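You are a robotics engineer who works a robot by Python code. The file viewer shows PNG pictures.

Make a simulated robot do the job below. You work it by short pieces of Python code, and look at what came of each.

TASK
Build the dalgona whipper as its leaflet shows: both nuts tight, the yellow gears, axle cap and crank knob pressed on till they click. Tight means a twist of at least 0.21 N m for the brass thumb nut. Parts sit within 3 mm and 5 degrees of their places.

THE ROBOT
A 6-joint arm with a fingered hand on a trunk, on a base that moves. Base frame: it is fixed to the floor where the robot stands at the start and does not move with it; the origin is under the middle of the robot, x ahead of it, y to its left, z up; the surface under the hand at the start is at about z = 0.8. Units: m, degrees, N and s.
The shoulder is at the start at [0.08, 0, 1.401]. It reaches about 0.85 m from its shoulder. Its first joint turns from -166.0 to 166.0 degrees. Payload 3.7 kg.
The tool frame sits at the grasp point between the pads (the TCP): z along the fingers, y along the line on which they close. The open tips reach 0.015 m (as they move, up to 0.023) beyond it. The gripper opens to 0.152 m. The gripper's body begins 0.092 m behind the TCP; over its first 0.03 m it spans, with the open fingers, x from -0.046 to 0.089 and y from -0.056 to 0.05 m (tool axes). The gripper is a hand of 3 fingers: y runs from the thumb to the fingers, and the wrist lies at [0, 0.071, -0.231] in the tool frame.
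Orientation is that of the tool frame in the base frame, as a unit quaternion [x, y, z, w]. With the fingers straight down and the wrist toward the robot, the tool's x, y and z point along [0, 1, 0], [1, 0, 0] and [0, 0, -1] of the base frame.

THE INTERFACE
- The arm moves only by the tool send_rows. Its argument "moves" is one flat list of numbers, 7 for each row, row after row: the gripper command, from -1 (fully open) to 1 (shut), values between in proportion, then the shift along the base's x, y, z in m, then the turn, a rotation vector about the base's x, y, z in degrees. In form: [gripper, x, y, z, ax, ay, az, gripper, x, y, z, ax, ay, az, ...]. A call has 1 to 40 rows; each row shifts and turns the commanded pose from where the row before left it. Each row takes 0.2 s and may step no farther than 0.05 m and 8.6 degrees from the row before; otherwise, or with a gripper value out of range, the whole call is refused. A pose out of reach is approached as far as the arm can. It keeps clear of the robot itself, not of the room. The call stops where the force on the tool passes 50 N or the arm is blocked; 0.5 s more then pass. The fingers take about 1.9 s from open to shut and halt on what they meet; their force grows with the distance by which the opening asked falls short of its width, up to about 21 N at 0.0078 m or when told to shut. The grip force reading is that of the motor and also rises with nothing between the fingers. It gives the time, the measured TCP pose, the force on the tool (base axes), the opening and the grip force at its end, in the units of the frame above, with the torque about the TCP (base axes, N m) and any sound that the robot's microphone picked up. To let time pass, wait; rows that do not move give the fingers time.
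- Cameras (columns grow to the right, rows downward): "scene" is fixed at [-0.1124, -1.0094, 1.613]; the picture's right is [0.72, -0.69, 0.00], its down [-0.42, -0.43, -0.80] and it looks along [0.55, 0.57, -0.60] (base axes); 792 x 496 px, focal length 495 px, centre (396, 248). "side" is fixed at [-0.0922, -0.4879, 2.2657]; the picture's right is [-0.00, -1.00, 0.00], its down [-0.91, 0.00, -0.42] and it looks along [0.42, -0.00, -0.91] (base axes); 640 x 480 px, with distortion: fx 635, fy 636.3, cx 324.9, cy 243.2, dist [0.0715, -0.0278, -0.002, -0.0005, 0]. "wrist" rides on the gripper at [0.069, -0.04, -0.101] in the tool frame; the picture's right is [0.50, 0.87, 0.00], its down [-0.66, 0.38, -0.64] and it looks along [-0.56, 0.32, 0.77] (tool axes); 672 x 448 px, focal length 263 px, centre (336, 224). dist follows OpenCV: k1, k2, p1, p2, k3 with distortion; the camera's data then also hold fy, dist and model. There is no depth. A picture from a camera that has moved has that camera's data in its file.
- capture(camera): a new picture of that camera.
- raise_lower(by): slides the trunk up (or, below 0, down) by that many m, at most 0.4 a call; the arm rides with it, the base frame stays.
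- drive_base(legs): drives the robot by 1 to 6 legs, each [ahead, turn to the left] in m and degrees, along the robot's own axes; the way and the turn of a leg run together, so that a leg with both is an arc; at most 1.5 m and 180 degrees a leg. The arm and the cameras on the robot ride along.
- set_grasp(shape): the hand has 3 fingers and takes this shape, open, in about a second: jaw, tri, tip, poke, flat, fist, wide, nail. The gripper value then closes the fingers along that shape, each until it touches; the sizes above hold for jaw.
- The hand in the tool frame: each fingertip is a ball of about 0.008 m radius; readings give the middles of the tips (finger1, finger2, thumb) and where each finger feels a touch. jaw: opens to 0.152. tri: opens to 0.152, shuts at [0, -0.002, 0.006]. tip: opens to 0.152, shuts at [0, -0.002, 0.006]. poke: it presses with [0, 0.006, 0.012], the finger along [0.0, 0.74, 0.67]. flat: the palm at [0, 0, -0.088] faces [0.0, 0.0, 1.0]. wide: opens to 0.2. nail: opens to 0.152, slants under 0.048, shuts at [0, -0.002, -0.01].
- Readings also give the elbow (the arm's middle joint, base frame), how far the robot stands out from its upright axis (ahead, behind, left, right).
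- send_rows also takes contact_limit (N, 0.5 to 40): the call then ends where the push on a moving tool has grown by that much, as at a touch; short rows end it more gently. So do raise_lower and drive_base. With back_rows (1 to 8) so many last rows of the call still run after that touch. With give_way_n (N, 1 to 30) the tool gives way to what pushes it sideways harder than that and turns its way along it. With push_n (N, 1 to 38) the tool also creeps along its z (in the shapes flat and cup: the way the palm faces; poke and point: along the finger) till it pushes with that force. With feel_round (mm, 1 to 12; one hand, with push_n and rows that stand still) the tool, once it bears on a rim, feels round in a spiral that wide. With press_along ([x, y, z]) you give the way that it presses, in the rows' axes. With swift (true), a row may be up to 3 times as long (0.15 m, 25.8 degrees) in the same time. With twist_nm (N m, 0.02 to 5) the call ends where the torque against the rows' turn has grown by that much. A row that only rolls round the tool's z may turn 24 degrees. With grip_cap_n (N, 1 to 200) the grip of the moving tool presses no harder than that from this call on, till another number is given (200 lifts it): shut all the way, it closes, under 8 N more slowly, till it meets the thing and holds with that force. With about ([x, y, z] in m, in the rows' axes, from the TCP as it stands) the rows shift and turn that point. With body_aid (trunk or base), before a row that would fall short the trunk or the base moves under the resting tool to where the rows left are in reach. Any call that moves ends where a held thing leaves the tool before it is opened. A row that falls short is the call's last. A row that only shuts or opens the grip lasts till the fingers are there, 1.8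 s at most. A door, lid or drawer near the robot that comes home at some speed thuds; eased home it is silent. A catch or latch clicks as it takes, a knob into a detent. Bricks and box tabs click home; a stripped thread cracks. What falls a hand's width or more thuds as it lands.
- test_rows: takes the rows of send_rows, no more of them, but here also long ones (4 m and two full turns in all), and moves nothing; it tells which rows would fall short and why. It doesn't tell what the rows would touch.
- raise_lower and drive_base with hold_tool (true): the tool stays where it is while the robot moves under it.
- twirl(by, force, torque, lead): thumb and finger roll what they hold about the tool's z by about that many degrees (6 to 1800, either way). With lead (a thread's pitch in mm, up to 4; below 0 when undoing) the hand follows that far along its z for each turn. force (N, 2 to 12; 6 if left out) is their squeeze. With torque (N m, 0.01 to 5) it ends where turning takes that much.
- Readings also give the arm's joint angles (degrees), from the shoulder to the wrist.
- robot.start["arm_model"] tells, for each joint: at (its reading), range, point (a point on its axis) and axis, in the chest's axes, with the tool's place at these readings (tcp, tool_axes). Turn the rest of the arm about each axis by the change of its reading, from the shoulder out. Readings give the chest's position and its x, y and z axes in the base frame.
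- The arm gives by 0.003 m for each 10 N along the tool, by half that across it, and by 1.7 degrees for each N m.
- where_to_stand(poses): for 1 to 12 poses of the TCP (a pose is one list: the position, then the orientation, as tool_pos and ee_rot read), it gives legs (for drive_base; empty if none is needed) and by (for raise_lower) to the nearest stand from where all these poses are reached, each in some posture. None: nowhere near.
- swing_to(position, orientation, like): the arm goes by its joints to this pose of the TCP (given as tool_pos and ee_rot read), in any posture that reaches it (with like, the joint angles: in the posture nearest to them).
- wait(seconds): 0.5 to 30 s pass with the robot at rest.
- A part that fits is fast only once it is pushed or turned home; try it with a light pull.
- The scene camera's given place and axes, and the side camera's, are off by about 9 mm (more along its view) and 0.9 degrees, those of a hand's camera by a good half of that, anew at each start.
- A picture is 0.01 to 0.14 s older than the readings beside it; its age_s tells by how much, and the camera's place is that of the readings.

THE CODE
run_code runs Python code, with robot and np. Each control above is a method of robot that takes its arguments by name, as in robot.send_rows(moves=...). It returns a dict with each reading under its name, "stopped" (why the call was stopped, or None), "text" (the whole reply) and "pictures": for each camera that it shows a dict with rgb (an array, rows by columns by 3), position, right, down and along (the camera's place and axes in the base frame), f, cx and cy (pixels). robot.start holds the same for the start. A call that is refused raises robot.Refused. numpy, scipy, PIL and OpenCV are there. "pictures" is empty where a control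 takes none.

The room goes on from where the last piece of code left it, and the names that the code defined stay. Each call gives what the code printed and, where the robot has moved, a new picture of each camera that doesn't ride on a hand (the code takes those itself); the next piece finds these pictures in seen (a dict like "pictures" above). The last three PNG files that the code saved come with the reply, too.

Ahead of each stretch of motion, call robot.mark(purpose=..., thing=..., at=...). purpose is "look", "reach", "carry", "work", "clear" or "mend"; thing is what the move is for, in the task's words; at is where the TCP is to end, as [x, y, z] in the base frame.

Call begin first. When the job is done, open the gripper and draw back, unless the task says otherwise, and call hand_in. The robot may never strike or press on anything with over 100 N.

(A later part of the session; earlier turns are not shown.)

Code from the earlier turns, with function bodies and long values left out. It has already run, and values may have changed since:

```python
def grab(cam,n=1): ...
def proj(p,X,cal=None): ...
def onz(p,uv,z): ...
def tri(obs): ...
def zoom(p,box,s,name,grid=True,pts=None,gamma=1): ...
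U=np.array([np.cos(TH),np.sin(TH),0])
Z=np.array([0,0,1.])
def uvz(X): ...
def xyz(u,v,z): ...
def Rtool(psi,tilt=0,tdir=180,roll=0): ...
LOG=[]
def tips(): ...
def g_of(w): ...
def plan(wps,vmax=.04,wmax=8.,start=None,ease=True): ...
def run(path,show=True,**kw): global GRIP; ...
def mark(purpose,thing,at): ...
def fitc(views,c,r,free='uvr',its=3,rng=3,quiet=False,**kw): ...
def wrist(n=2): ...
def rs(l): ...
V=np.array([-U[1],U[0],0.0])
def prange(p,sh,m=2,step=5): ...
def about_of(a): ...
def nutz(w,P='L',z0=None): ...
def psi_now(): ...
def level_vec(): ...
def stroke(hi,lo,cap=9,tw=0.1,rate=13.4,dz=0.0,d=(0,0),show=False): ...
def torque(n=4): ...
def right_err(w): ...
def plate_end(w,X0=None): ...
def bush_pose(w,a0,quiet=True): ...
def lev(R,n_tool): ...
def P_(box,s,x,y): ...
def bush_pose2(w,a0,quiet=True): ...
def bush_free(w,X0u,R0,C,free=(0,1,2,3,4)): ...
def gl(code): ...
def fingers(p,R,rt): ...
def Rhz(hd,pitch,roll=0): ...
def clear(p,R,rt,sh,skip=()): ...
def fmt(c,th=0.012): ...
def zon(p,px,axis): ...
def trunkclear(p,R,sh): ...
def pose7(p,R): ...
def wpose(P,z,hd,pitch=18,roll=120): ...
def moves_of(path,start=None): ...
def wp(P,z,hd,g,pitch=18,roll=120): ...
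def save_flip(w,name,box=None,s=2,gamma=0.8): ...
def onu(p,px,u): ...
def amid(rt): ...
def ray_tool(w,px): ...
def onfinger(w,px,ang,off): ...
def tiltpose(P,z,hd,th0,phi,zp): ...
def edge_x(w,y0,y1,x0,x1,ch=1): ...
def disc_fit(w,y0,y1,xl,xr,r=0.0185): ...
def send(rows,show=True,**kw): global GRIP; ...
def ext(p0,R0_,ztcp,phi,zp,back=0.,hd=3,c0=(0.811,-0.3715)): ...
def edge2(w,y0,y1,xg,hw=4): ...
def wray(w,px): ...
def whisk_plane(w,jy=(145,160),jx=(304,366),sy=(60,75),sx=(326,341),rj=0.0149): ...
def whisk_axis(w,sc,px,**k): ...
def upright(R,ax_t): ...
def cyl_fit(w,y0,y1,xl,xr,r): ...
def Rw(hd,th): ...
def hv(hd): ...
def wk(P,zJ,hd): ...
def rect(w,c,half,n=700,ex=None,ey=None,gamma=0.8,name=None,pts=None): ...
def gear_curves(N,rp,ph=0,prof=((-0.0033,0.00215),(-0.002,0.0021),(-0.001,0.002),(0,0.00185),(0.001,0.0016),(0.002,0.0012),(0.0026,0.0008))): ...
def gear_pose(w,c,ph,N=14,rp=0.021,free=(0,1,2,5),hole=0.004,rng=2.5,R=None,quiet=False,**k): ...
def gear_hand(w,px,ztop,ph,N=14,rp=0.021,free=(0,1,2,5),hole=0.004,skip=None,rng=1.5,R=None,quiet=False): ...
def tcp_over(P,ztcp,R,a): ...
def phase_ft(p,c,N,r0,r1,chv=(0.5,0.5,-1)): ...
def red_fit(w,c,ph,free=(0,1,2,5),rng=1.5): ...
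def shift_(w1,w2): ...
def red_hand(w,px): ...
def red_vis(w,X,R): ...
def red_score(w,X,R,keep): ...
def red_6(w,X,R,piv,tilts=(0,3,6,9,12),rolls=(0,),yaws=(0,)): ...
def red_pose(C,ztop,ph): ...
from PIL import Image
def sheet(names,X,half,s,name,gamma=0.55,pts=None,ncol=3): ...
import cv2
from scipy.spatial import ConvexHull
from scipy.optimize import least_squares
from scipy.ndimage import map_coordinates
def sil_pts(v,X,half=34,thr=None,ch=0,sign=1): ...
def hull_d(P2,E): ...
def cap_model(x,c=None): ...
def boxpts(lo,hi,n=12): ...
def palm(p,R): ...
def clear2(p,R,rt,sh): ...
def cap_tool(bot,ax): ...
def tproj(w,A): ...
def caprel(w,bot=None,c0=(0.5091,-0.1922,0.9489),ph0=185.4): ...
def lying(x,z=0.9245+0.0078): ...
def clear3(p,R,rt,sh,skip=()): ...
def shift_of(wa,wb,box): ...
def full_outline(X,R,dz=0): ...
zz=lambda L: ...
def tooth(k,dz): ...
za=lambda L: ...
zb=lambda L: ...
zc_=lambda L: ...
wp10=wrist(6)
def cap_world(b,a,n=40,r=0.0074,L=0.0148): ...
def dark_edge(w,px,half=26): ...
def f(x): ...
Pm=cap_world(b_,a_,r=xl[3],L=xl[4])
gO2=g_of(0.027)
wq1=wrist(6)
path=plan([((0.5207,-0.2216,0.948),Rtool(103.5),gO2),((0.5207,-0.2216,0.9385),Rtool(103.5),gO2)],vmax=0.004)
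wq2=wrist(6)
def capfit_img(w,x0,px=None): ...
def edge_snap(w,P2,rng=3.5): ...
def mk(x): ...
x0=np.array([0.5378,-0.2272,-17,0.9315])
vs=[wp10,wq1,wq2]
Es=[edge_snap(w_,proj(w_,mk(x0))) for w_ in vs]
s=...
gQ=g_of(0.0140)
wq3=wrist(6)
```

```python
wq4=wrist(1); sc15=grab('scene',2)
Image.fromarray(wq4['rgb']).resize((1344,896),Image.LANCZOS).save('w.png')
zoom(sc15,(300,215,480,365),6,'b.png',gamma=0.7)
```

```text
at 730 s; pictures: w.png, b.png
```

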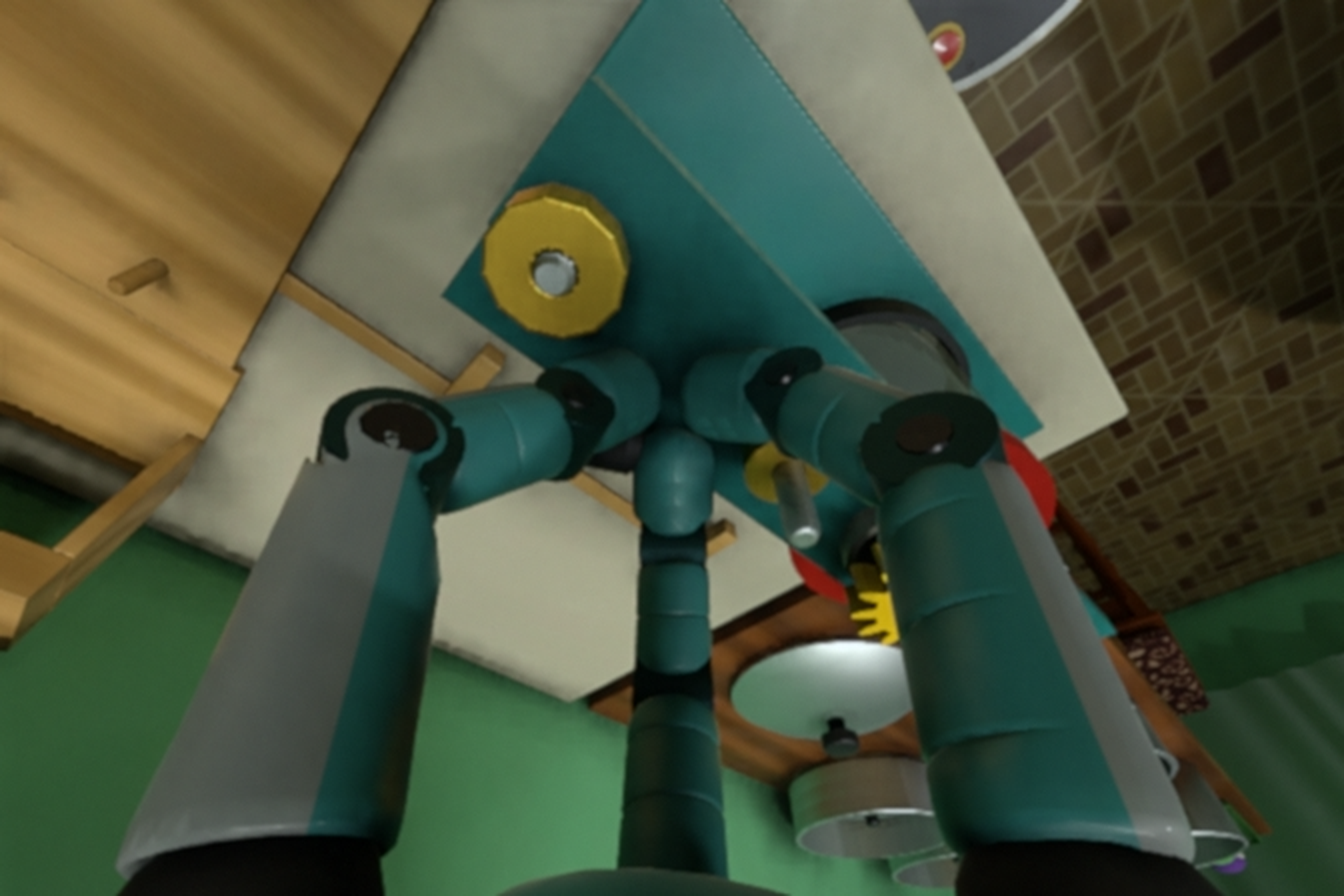

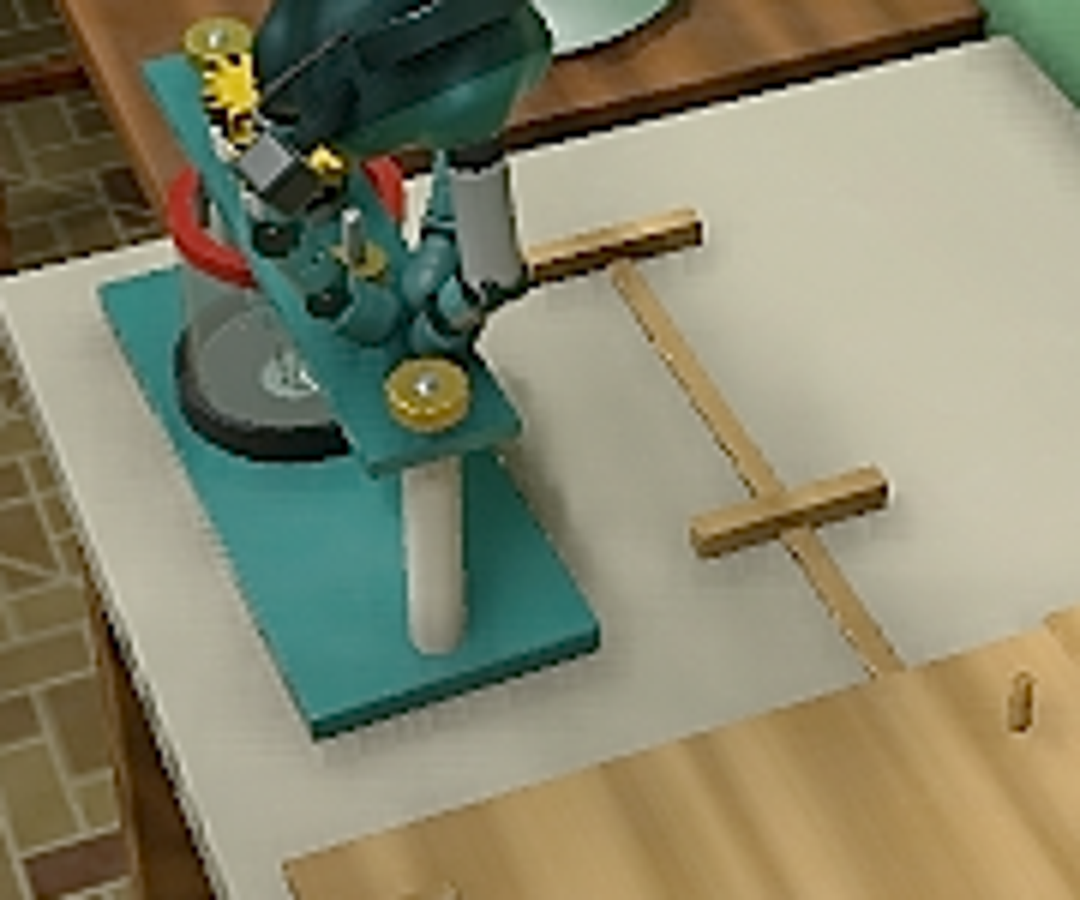

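```python
wq5=wrist(10); sd15=grab('side',10); sc15=grab('scene',10)
zoom(wq5,(270,180,360,260),12,'a.png',gamma=0.45,pts=proj(wq5,np.array([xyz(0.536,v,0.9235) for v in np.linspace(-0.25,-0.2,26)])))
zoom(sd15,(265,270,320,320),16,'b.png',gamma=0.6)
zoom(sc15,(350,245,400,295),16,'c.png',gamma=0.5)
print(uvz(wq5['tool'][0]))
```

```text
[ 0.5196 -0.2219  0.9377]
at 730 s; pictures: a.png, b.png, c.png
```

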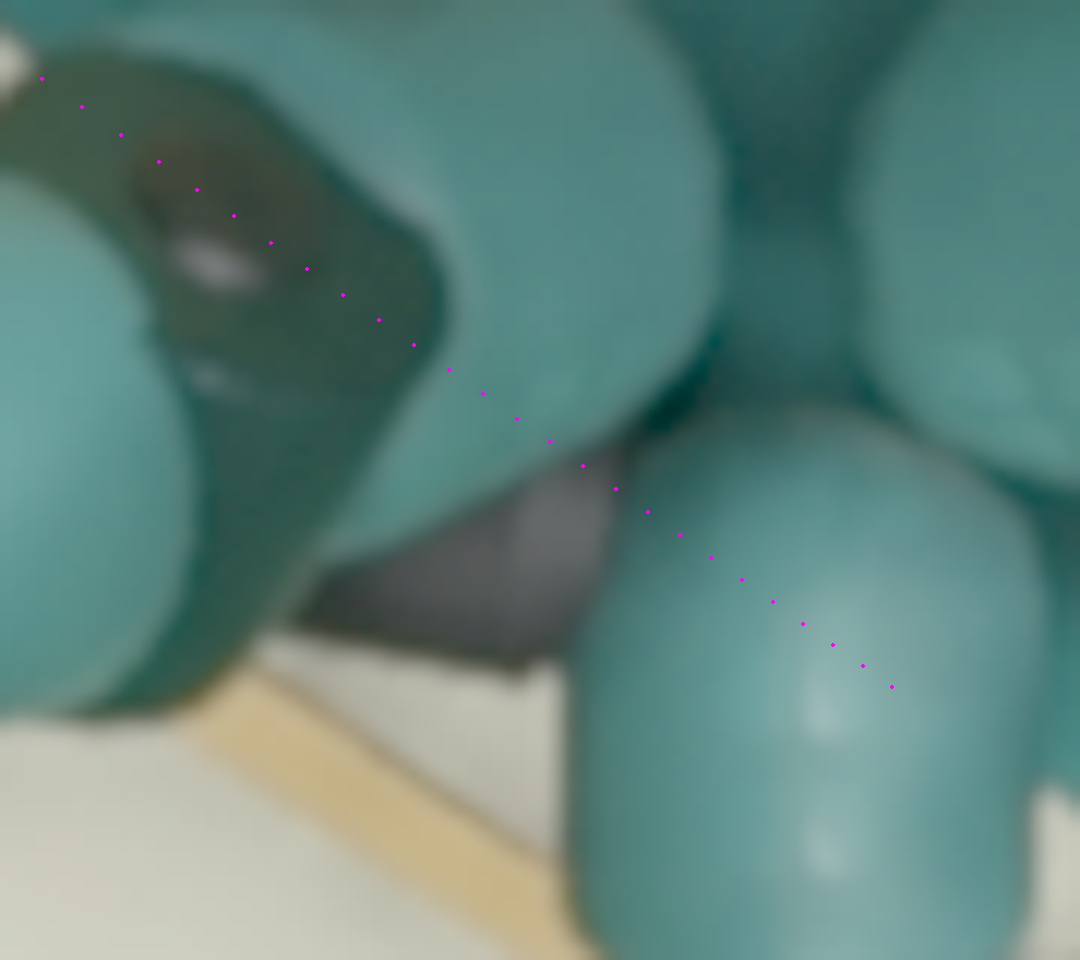

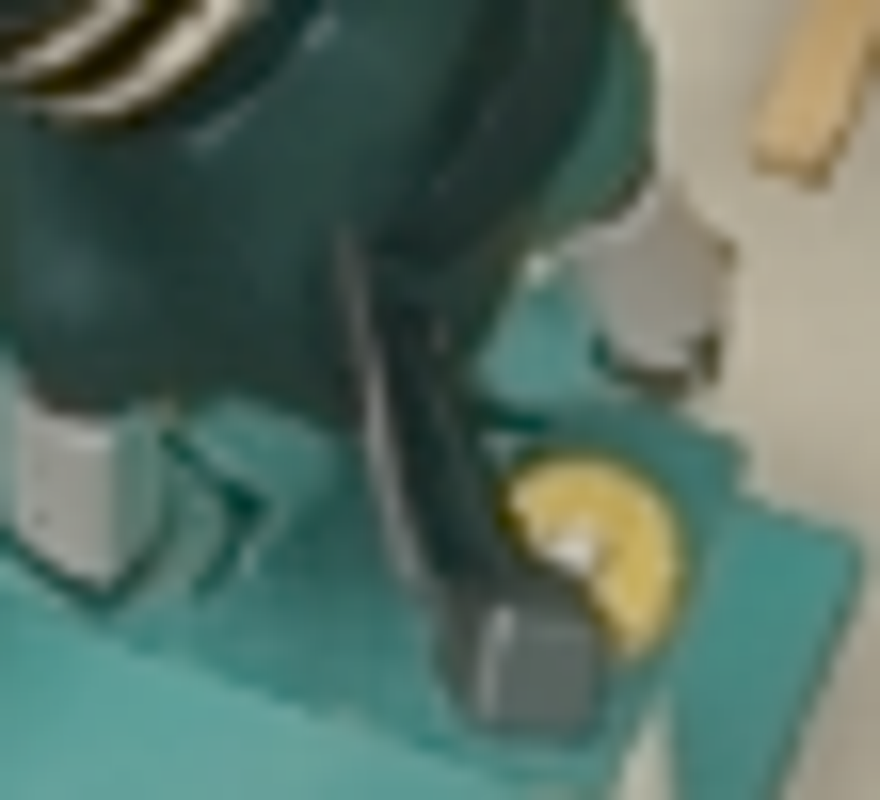

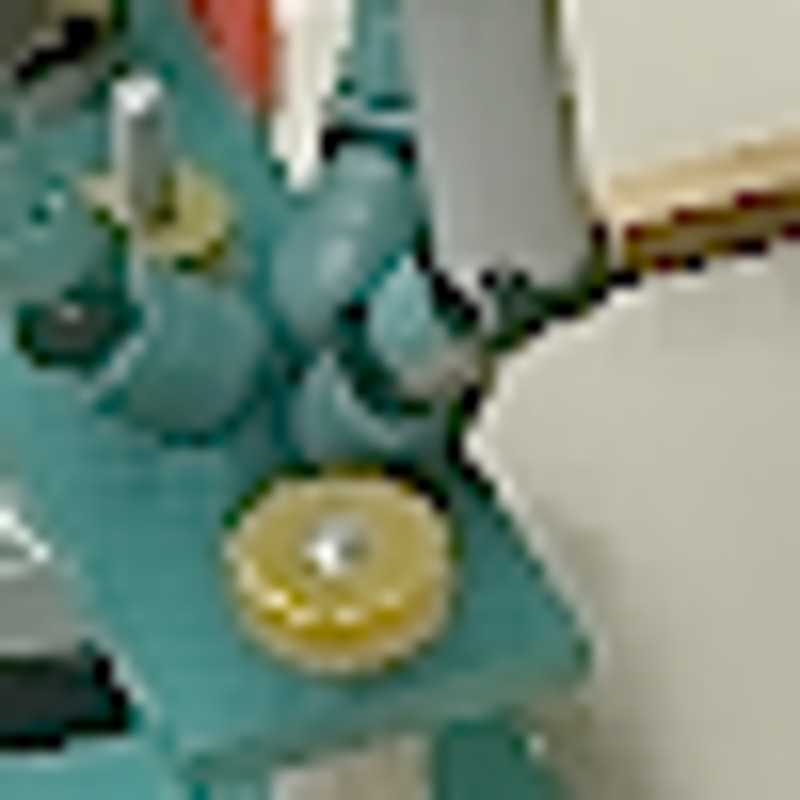

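```python
zq=lambda L:np.array(L,float)/12+np.array([270,180])-.5
E=zq([(290,630),(340,641),(400,655),(460,670),(520,683),(545,668)])
for z in (0.9311,):
  for a0 in (-30,-50,-70):
    s=least_squares(lambda x:hull_d(proj(wq5,mk([*x,z])),E),[0.541,-0.232,a0],x_scale=[.001,.001,3]); b,a=lying(s.x,z); print(s.x,s.fun.round(2),'top',uvz(b-a*0.0155),'com',uvz(b-a*0.0085))
# finger tip positions from image
Pq=mk([*s.x,z])
zoom(wq5,(270,180,360,260),12,'a.png',gamma=0.45,pts=proj(wq5,Pq))
zoom(sc15,(350,245,400,295),16,'c.png',gamma=0.5,pts=proj(sc15,Pq[::2]))
```

```text
[  0.5392  -0.2339 -64.2785] [ 0.03 -0.03 -0.04  0.04  0.04 -0.04] top [ 0.5325 -0.2199  0.9311] com [ 0.5355 -0.2263  0.9311]
[  0.5392  -0.2339 -64.2785] [ 0.03 -0.03 -0.04  0.04  0.04 -0.04] top [ 0.5325 -0.2199  0.9311] com [ 0.5355 -0.2263  0.9311]
[  0.5392  -0.2339 -64.2785] [ 0.03 -0.03 -0.04  0.04  0.04 -0.04] top [ 0.5325 -0.2199  0.9311] com [ 0.5355 -0.2263  0.9311]
at 730 s; pictures: a.png, c.png
```

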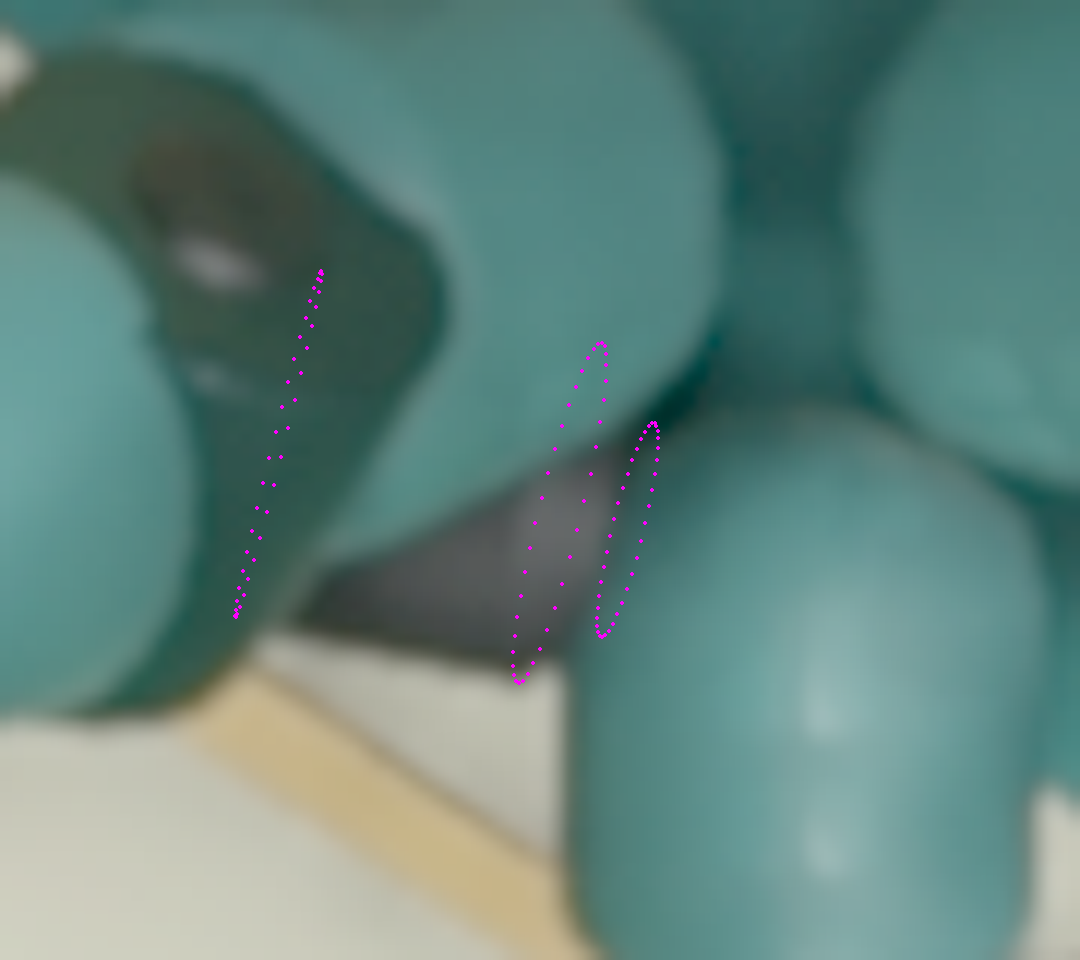

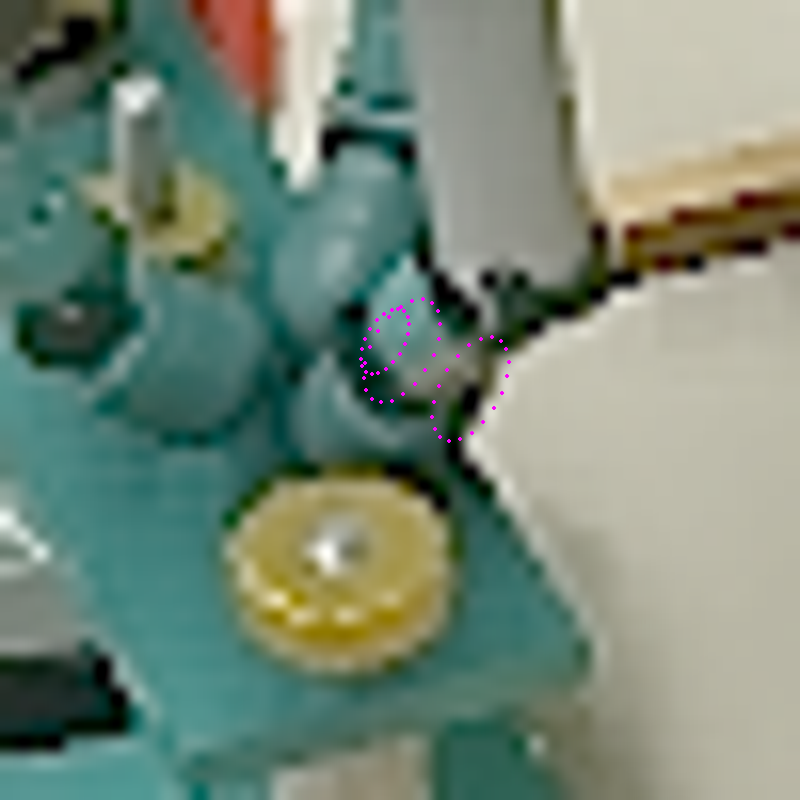

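```python
im=wq5['rgb'][205:245,285:335].astype(float).mean(2); lo,hi=8,45
big=cv2.resize(np.clip((im-lo)/(hi-lo),0,1).astype(np.float32),None,fx=24,fy=24,interpolation=cv2.INTER_CUBIC)
Image.fromarray((np.clip(big,0,1)*255).astype(np.uint8)).save('a.png')
# plate rear edge
for px in [(444/2,295/2),(530/2,357/2),(720/2,497/2),(790/2,548/2)]: print(uvz(onz(wq5,np.array(px)-.5,0.9235)))
```

```text
[ 0.535  -0.2788  0.9235]
[ 0.5351 -0.2557  0.9235]
[ 0.536  -0.1866  0.9235]
[ 0.5363 -0.1524  0.9235]
at 730 s; pictures: a.png
```

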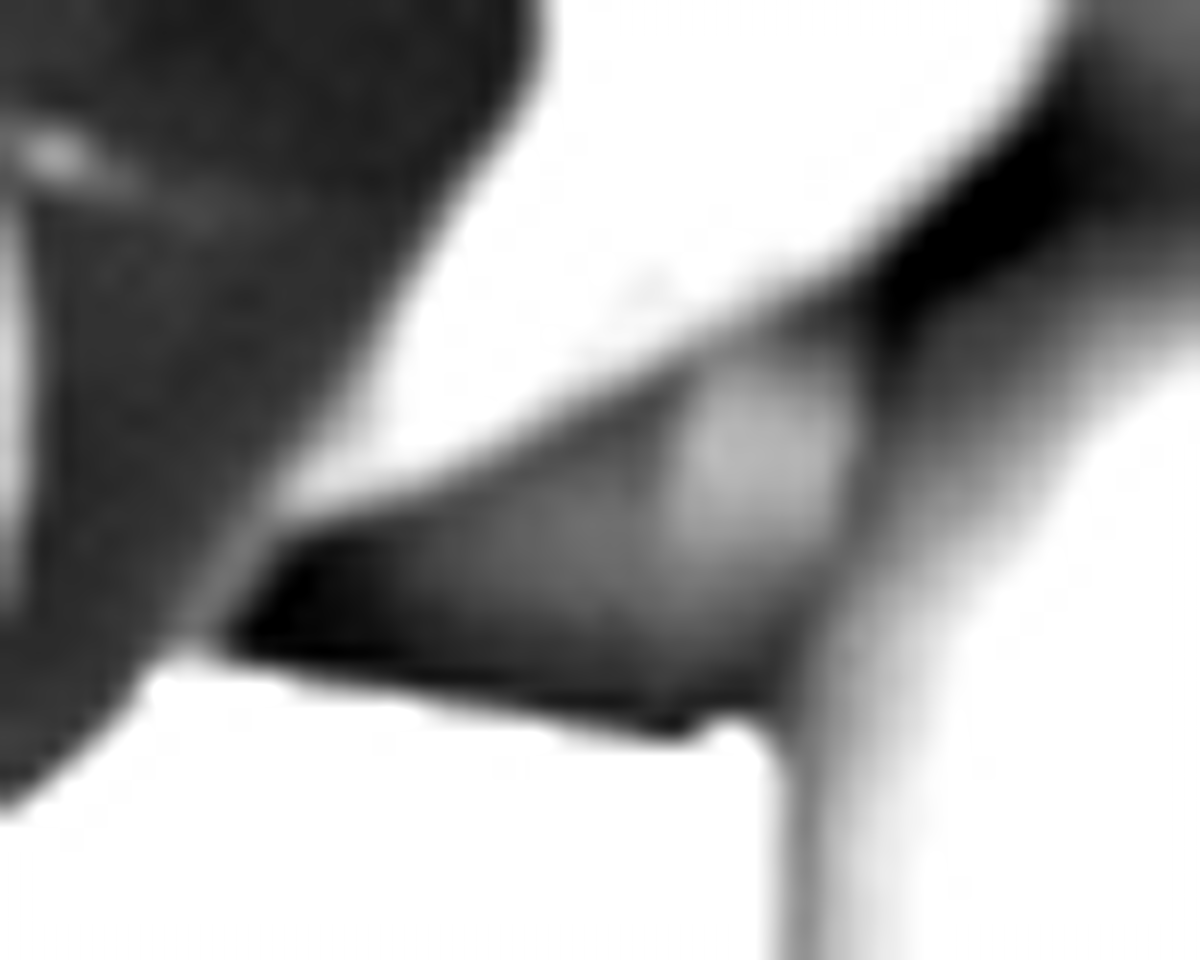

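```python
z24=lambda L:np.array(L,float)/24+np.array([285,205])-.5
Esh=z24([(695,380),(672,460),(657,540),(652,620),(660,690)])
def pose5(x):
    a=np.cos(np.radians(x[4]))*(np.cos(np.radians(x[3]))*U+np.sin(np.radians(x[3]))*V)-np.sin(np.radians(x[4]))*Z
    shl=xyz(*x[:3]); return shl+a*0.0124,a
def f(y,z):
    b,a=pose5([y[0],y[1],z,y[2],y[3]]); P=cap_world(b,a,n=200,r=0.0076,L=0.0155); p2=proj(wq5,P)
    nrm=P[200:400]-(b-a*0.0124); vis=((wq5['position']-P[200:400])*nrm).sum(1)>-0.0001
    d=np.linalg.norm(Esh[:,None]-p2[200:400][vis][None],axis=2).min(1)
    return np.r_[hull_d(p2,E),d]
for z in (0.928,0.931,0.934):
    best=None
    for y0 in ([0.534,-0.223,-60,0],[0.534,-0.225,-35,30],[0.534,-0.225,-20,45]):
        s=least_squares(f,y0,args=(z,),x_scale=[.001,.001,3,3],diff_step=1e-4)
        if best is None or s.cost<best.cost: best=s
    y=best.x; b,a=pose5([y[0],y[1],z,y[2],y[3]]); print(z,y.round(4),best.fun.round(2),'top',uvz(b-a*0.0155),'mouth',uvz(b),'com',uvz(b-a*0.0085))
    if z==0.931: Pq=cap_world(b,a,r=0.0076,L=0.0155)
zoom(wq5,(270,180,360,260),12,'a.png',gamma=0.45,pts=proj(wq5,Pq))
```

```text
0.928 [  0.5361  -0.221  -51.0146  13.7911] [-0.02 -0.06 -0.04  0.07  0.01 -0.2   0.19  0.17  0.21  0.14  0.32] top [ 0.5342 -0.2187  0.9287] mouth [ 0.5437 -0.2304  0.925 ] com [ 0.5385 -0.224   0.9271]
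0.931 [  0.5338  -0.2228 -51.0238  13.2316] [-0.02 -0.03  0.03  0.16  0.14 -0.11  0.22  0.12  0.22  0.12  0.24] top [ 0.5319 -0.2204  0.9317] mouth [ 0.5414 -0.2321  0.9282] com [ 0.5362 -0.2257  0.9301]
0.934 [  0.5316  -0.2244 -51.5036  12.8377] [ 0.02  0.    0.05  0.18  0.16 -0.04  0.19  0.17  0.23  0.16  0.26] top [ 0.5297 -0.222   0.9347] mouth [ 0.5391 -0.2339  0.9312] com [ 0.5339 -0.2274  0.9331]
at 730 s; pictures: a.png
```

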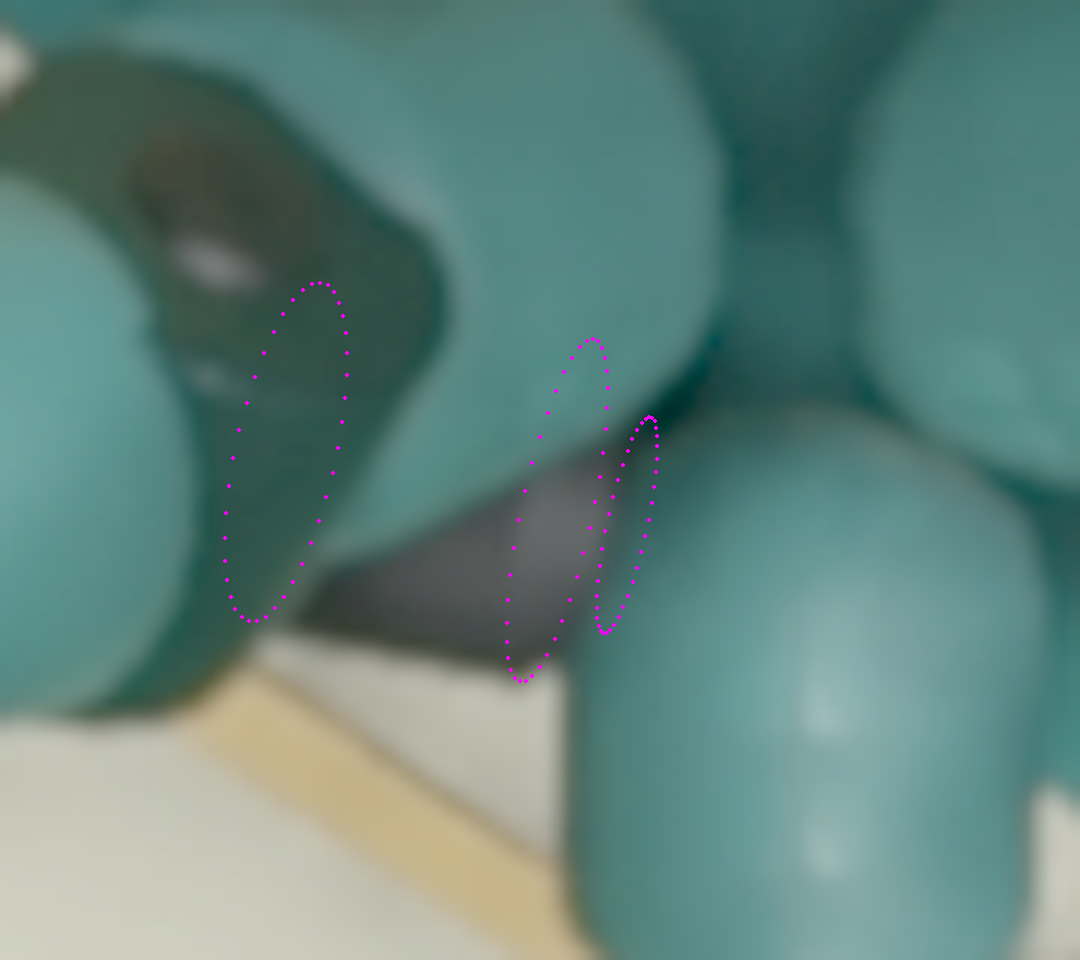

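```python
mark('mend','axle cap',(0.513,-0.221,0.942))
r=send([(None,(-0.002,0.0005,0.0004)),(None,(-0.003,0.0005,0.0012)),(None,(-0.002,0,0.003))])
print([l for l in r['text'].split('\n') if 'heard' in l or 'sound' in l])
wq6=wrist(3)
Image.fromarray(wq6['rgb']).resize((1344,896),Image.LANCZOS).save('w.png')
sc16=grab('scene',4); zoom(sc16,(300,215,480,365),6,'b.png',gamma=0.7)
```

```text
t 730.3 stop stopped in row 2: the held thing left the tool; the commanded pose is now the measured one | uvz [ 0.5205 -0.2208  0.9386] psi 103.8 zaxis [-0.003 -0.003 -1.   ] F [-1.5 -0.   1. ] T [-0.009 -0.004 -0.02 ] w 0.0141 gf 0.1 q [-72.2, 1.0, 0.0, 104.5, -41.8, -107.3, -93.9] ch 1.473
    fingertips: [[0.0133, 0.0081, 0.0061], [-0.0123, 0.0071, 0.0056], [0.0005, -0.0148, 0.0058]]
    joints allow a turn about the tool's z of: [10.0, -80.0]
    stopped in row 2: the held thing left the tool; the commanded pose is now the measured one
[]
at 732 s; pictures: scene, side, w.png, b.png
```

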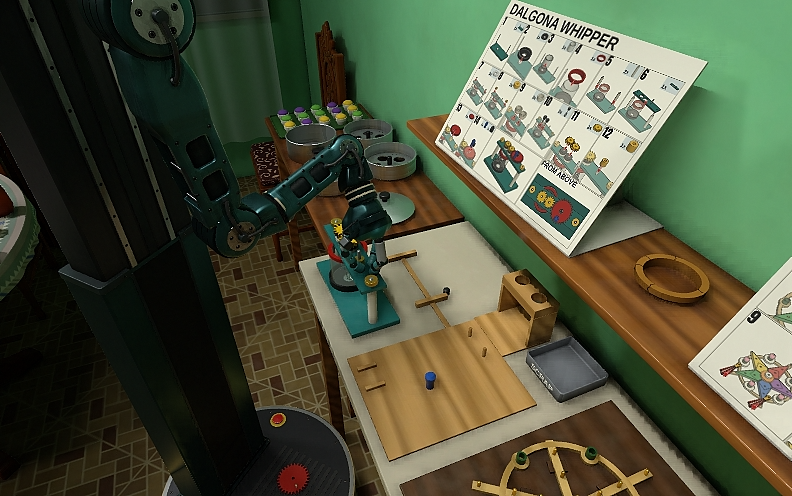

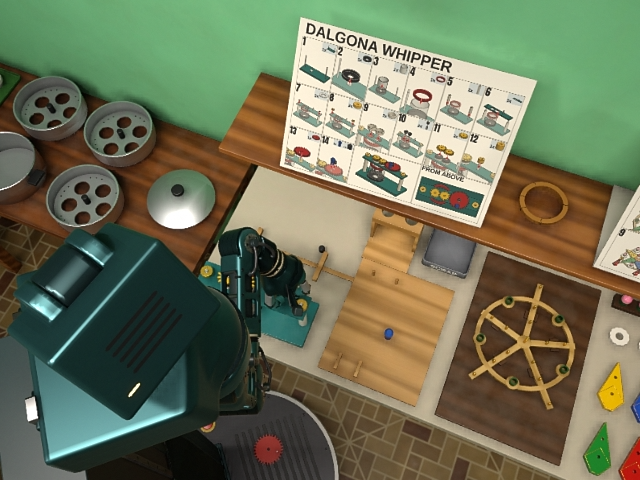

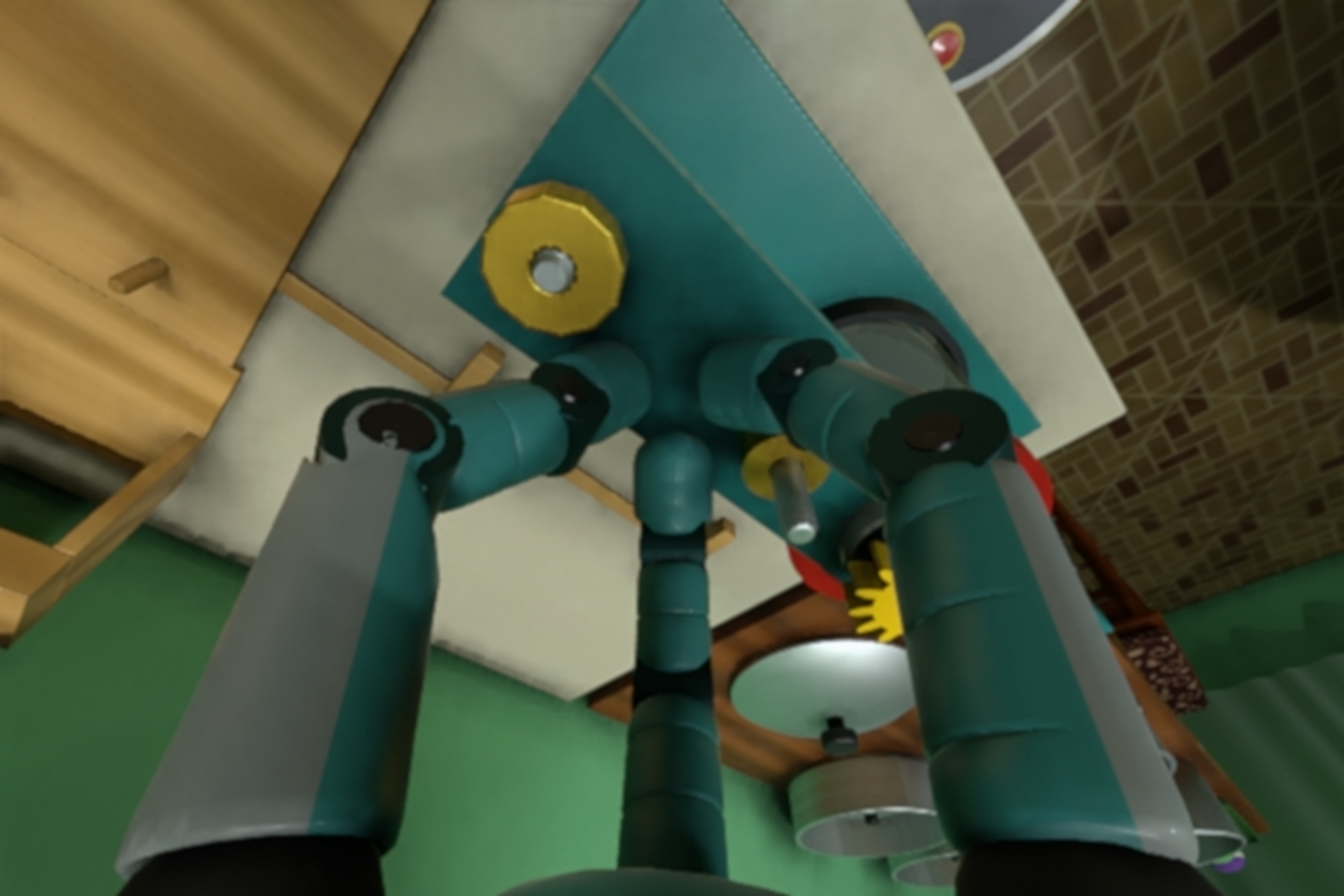

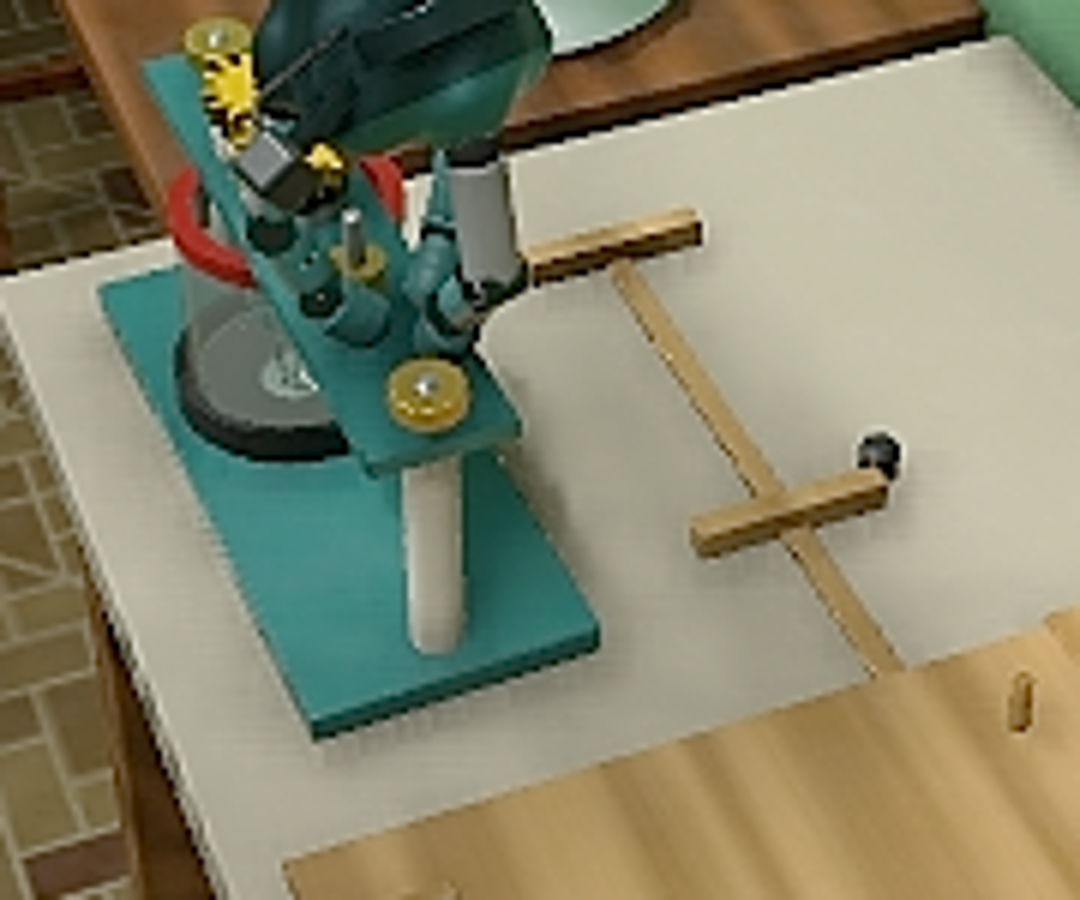

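```python
sc17=grab('scene',16); sd17=grab('side',16)
zoom(sc17,(420,270,470,315),20,'a.png',gamma=0.55)
zoom(sd17,(300,230,345,285),18,'b.png',gamma=0.55)
X=tri([(sc17,np.array([446.2,290.5])),(sd17,np.array([321.5,249.0]))]); print(uvz(X))
```

```text
[ 0.706  -0.2387  0.8087]
at 738 s; pictures: a.png, b.png
```

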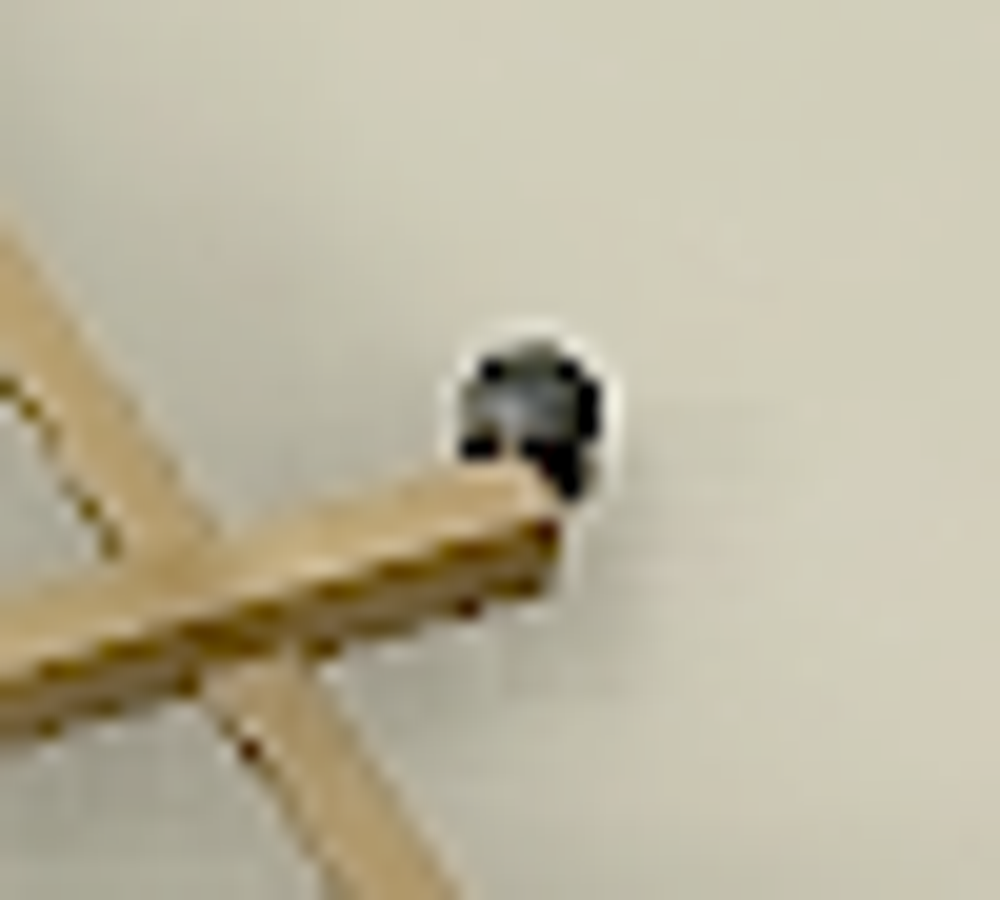

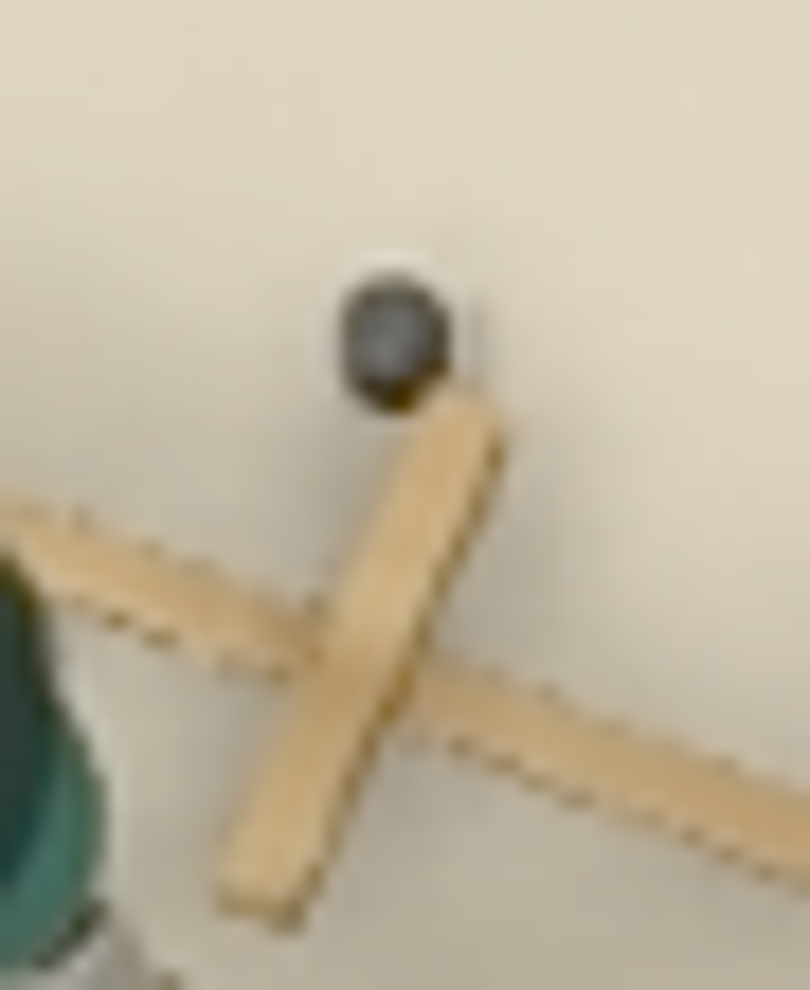

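```python
for L_ in LOG:
    if 640<L_['t']<674:
        print(L_['t'],uvz(np.array(L_['tool_pos'])).round(4),'F',L_['contact_force'],'w',L_['grip_width'],L_['grip_force'],L_['fingertips'],L_.get('touch'),L_.get('stopped'))
print([k for k in LOG[-1].keys()])
```

```text
640.6 [ 0.6007 -0.3877  0.8523] F [0.0, 0.3, 0.4] w 0.1034 0.0 [[0.0516, 0.0298, 0.0068], [-0.0522, 0.0303, 0.0067], [0.0006, -0.0604, 0.006]] None None
641.4 [ 0.6009 -0.3881  0.8346] F [0.4, -0.5, -0.3] w 0.1037 0.0 [[0.0516, 0.0298, 0.0068], [-0.0517, 0.0292, 0.006], [0.0006, -0.0604, 0.006]] None None
643.1 [ 0.6015 -0.3874  0.8215] F [0.3, 0.6, 0.8] w 0.1037 0.0 [[0.0541, 0.0316, 0.006], [-0.0528, 0.0296, 0.0063], [0.0006, -0.0604, 0.006]] [[0.0549, 0.0319, 0.0157], None, None] stopped in row 5: the force on the tool changed by as much as was asked; the commanded pose now lies on the row's line, as far along as the tool got
644.9 [ 0.6014 -0.3879  0.8228] F [0.4, 0.1, 3.0] w 0.0813 12.0 [[0.0414, 0.0241, 0.0054], [-0.042, 0.0236, 0.0049], [0.0007, -0.05, 0.0061]] [[0.0388, 0.0233, 0.0085], [-0.0378, 0.0198, 0.008], [-0.0005, -0.0454, 0.0085]] None
645.8 [ 0.5993 -0.387   0.8458] F [0.5, -0.8, -1.1] w 0.0708 12.2 [[0.0384, 0.0214, 0.0052], [-0.0353, 0.0216, 0.0057], [-0.0005, -0.0429, 0.0064]] [[0.0401, 0.0191, 0.0155], [-0.0346, 0.0239, 0.0148], [0.0017, -0.0465, 0.0145]] None
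647.4 [ 0.6022 -0.3891  0.8302] F [-0.5, 0.2, -0.7] w 0.0709 11.7 [[0.0384, 0.0214, 0.0052], [-0.0353, 0.0216, 0.0057], [-0.0005, -0.0429, 0.0064]] [[0.0399, 0.019, 0.0151], [-0.0353, 0.0238, 0.0151], [0.0028, -0.0468, 0.0137]] stopped in row 6: the force on the tool changed by as much as was asked; the commanded pose now lies on the row's line, as far along as the tool got
648.4 [ 0.601  -0.388   0.8297] F [-0.2, 0.7, -0.1] w 0.0971 0.1 [[0.0507, 0.0294, 0.0063], [-0.0495, 0.0285, 0.0062], [-0.0007, -0.0578, 0.0065]] None None
649.2 [ 0.6042 -0.3907  0.825 ] F [0.5, 0.1, 0.4] w 0.0896 0.0 [[0.046, 0.0256, 0.0063], [-0.0461, 0.0266, 0.0054], [0.0004, -0.0535, 0.0059]] None None
650.5 [ 0.6039 -0.3911  0.8215] F [-1.5, 0.7, 11.2] w 0.0929 0.1 [[0.0483, 0.0287, 0.0061], [-0.0464, 0.0271, 0.006], [-0.0002, -0.0551, 0.0068]] [[0.0498, 0.0265, 0.0153], [-0.0492, 0.028, 0.0145], None] None
652.0 [ 0.6044 -0.3894  0.8203] F [0.3, 1.1, 9.1] w 0.0845 8.4 [[0.0464, 0.0267, 0.0058], [-0.0438, 0.0247, 0.0055], [-0.0005, -0.0473, 0.0062]] [[0.0491, 0.0268, 0.0145], [-0.0445, 0.025, 0.0136], None] None
653.2 [ 0.603  -0.3909  0.8218] F [-0.2, 1.1, 5.0] w 0.0794 10.1 [[0.0453, 0.0266, 0.0065], [-0.0439, 0.0252, 0.0058], [0.0005, -0.0454, 0.0063]] [[0.0412, 0.0247, 0.0091], [-0.0393, 0.0235, 0.0082], [-0.0031, -0.0399, 0.0074]] None
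654.7 [ 0.6023 -0.3908  0.8329] F [-0.3, 0.6, -1.5] w 0.0775 9.8 [[0.044, 0.0248, 0.0055], [-0.0413, 0.0244, 0.006], [-0.0001, -0.0448, 0.0053]] [[0.0392, 0.0251, 0.0086], [-0.0384, 0.0226, 0.0082], [-0.0009, -0.0394, 0.0078]] None
655.7 [ 0.602  -0.3907  0.8326] F [-0.7, 0.1, -0.8] w 0.077 9.7 [[0.0425, 0.025, 0.0062], [-0.0413, 0.0244, 0.006], [-0.0007, -0.0436, 0.0051]] [[0.0393, 0.0246, 0.0075], [-0.0391, 0.023, 0.0078], [-0.0014, -0.0401, 0.0086]] None
657.2 [ 0.6027 -0.3905  0.8537] F [0.2, -0.6, 0.0] w 0.0573 5.3 [[0.0322, 0.017, 0.0048], [-0.0285, 0.0169, 0.0049], [-0.0007, -0.0335, 0.005]] None stopped in row 4: the held thing left the tool; the commanded pose is now the measured one
660.8 [ 0.5652 -0.3811  0.848 ] F [0.4, 0.4, -0.4] w 0.0185 0.1 [[0.0158, 0.0091, 0.0053], [-0.016, 0.0097, 0.0061], [0.0003, -0.0175, 0.0063]] None None
662.4 [ 0.5675 -0.3788  0.831 ] F [0.4, -0.2, 1.2] w 0.014 0.1 [[0.0131, 0.008, 0.006], [-0.0133, 0.0084, 0.0054], [0.0003, -0.0155, 0.0058]] [[0.0119, 0.0057, 0.0162], None, None] stopped in row 6: the force on the tool changed by as much as was asked; the commanded pose now lies on the row's line, as far along as the tool got
663.8 [ 0.5671 -0.3787  0.8308] F [-0.8, 0.2, 2.0] w 0.0009 15.0 [[0.0093, 0.0049, 0.0059], [-0.006, 0.0034, 0.0048], [-0.0003, -0.0076, 0.0056]] [[0.0052, 0.0025, 0.008], [-0.0011, 0.0009, 0.0054], [0.001, -0.0039, 0.0067]] None
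665.1 [ 0.5659 -0.3789  0.8493] F [0.3, 0.4, -0.3] w 0.0013 14.9 [[0.0086, 0.0051, 0.0069], [-0.006, 0.0034, 0.0048], [-0.0003, -0.0076, 0.0056]] [[0.0042, 0.0025, 0.0066], [-0.0005, 0.0011, 0.0045], [0.0007, -0.003, 0.0062]] None
668.0 [ 0.4815 -0.1945  0.9938] F [0.1, 0.5, -1.5] w 0.0004 15.1 [[0.0086, 0.0051, 0.0069], [-0.006, 0.0034, 0.0048], [-0.0003, -0.0076, 0.0056]] [[0.005, 0.0007, 0.0068], [-0.0012, 0.0012, 0.0049], [0.0011, -0.0028, 0.0056]] None
670.7 [ 0.4797 -0.1939  0.9681] F [1.8, -1.2, -1.4] w 0.0002 14.6 [[0.0062, 0.004, 0.0044], [-0.0045, 0.0032, 0.0056], [0.0003, -0.0076, 0.0057]] [[0.004, 0.0011, 0.0042], [-0.0009, 0.0008, 0.0047], [0.0008, -0.0029, 0.0046]] stopped in row 11: the force on the tool changed by as much as was asked; the commanded pose now lies on the row's line, as far along as the tool got
672.2 [ 0.4808 -0.1936  0.9653] F [-0.1, -0.2, 0.3] w 0.0001 15.3 [[0.0076, 0.0042, 0.0048], [-0.0045, 0.0032, 0.0056], [-0.0001, -0.0059, 0.0046]] [[0.0048, 0.0018, 0.0054], [-0.0011, 0.0012, 0.0047], [0.0004, -0.0028, 0.0048]] None
673.4 [ 0.4806 -0.1921  0.9642] F [1.2, -0.7, 1.4] w 0.0001 15.5 [[0.0076, 0.0042, 0.0048], [-0.0048, 0.0022, 0.0048], [-0.0001, -0.0059, 0.0046]] [[0.0034, 0.0016, 0.0045], [-0.0004, 0.0011, 0.0054], [0.0007, -0.0034, 0.0044]] stopped in row 3: the force on the tool changed by as much as was asked; the commanded pose now lies on the row's line, as far along as the tool got
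['stopped', 'text', 't', 'tool_pos', 'ee_rot', 'contact_force', 'ft_torque', 'grip_width', 'grip_force', 'shape', 'fingertips', 'joint angles', 'elbow', "joints allow a turn about the tool's z of", 'trunk travel left (down, up)', 'robot x, y, heading', 'stands out', 'chest position', 'chest axes', 'stopped in row 2', 'pictures']
at 738 s; pictures: none, as the robot has not moved
```

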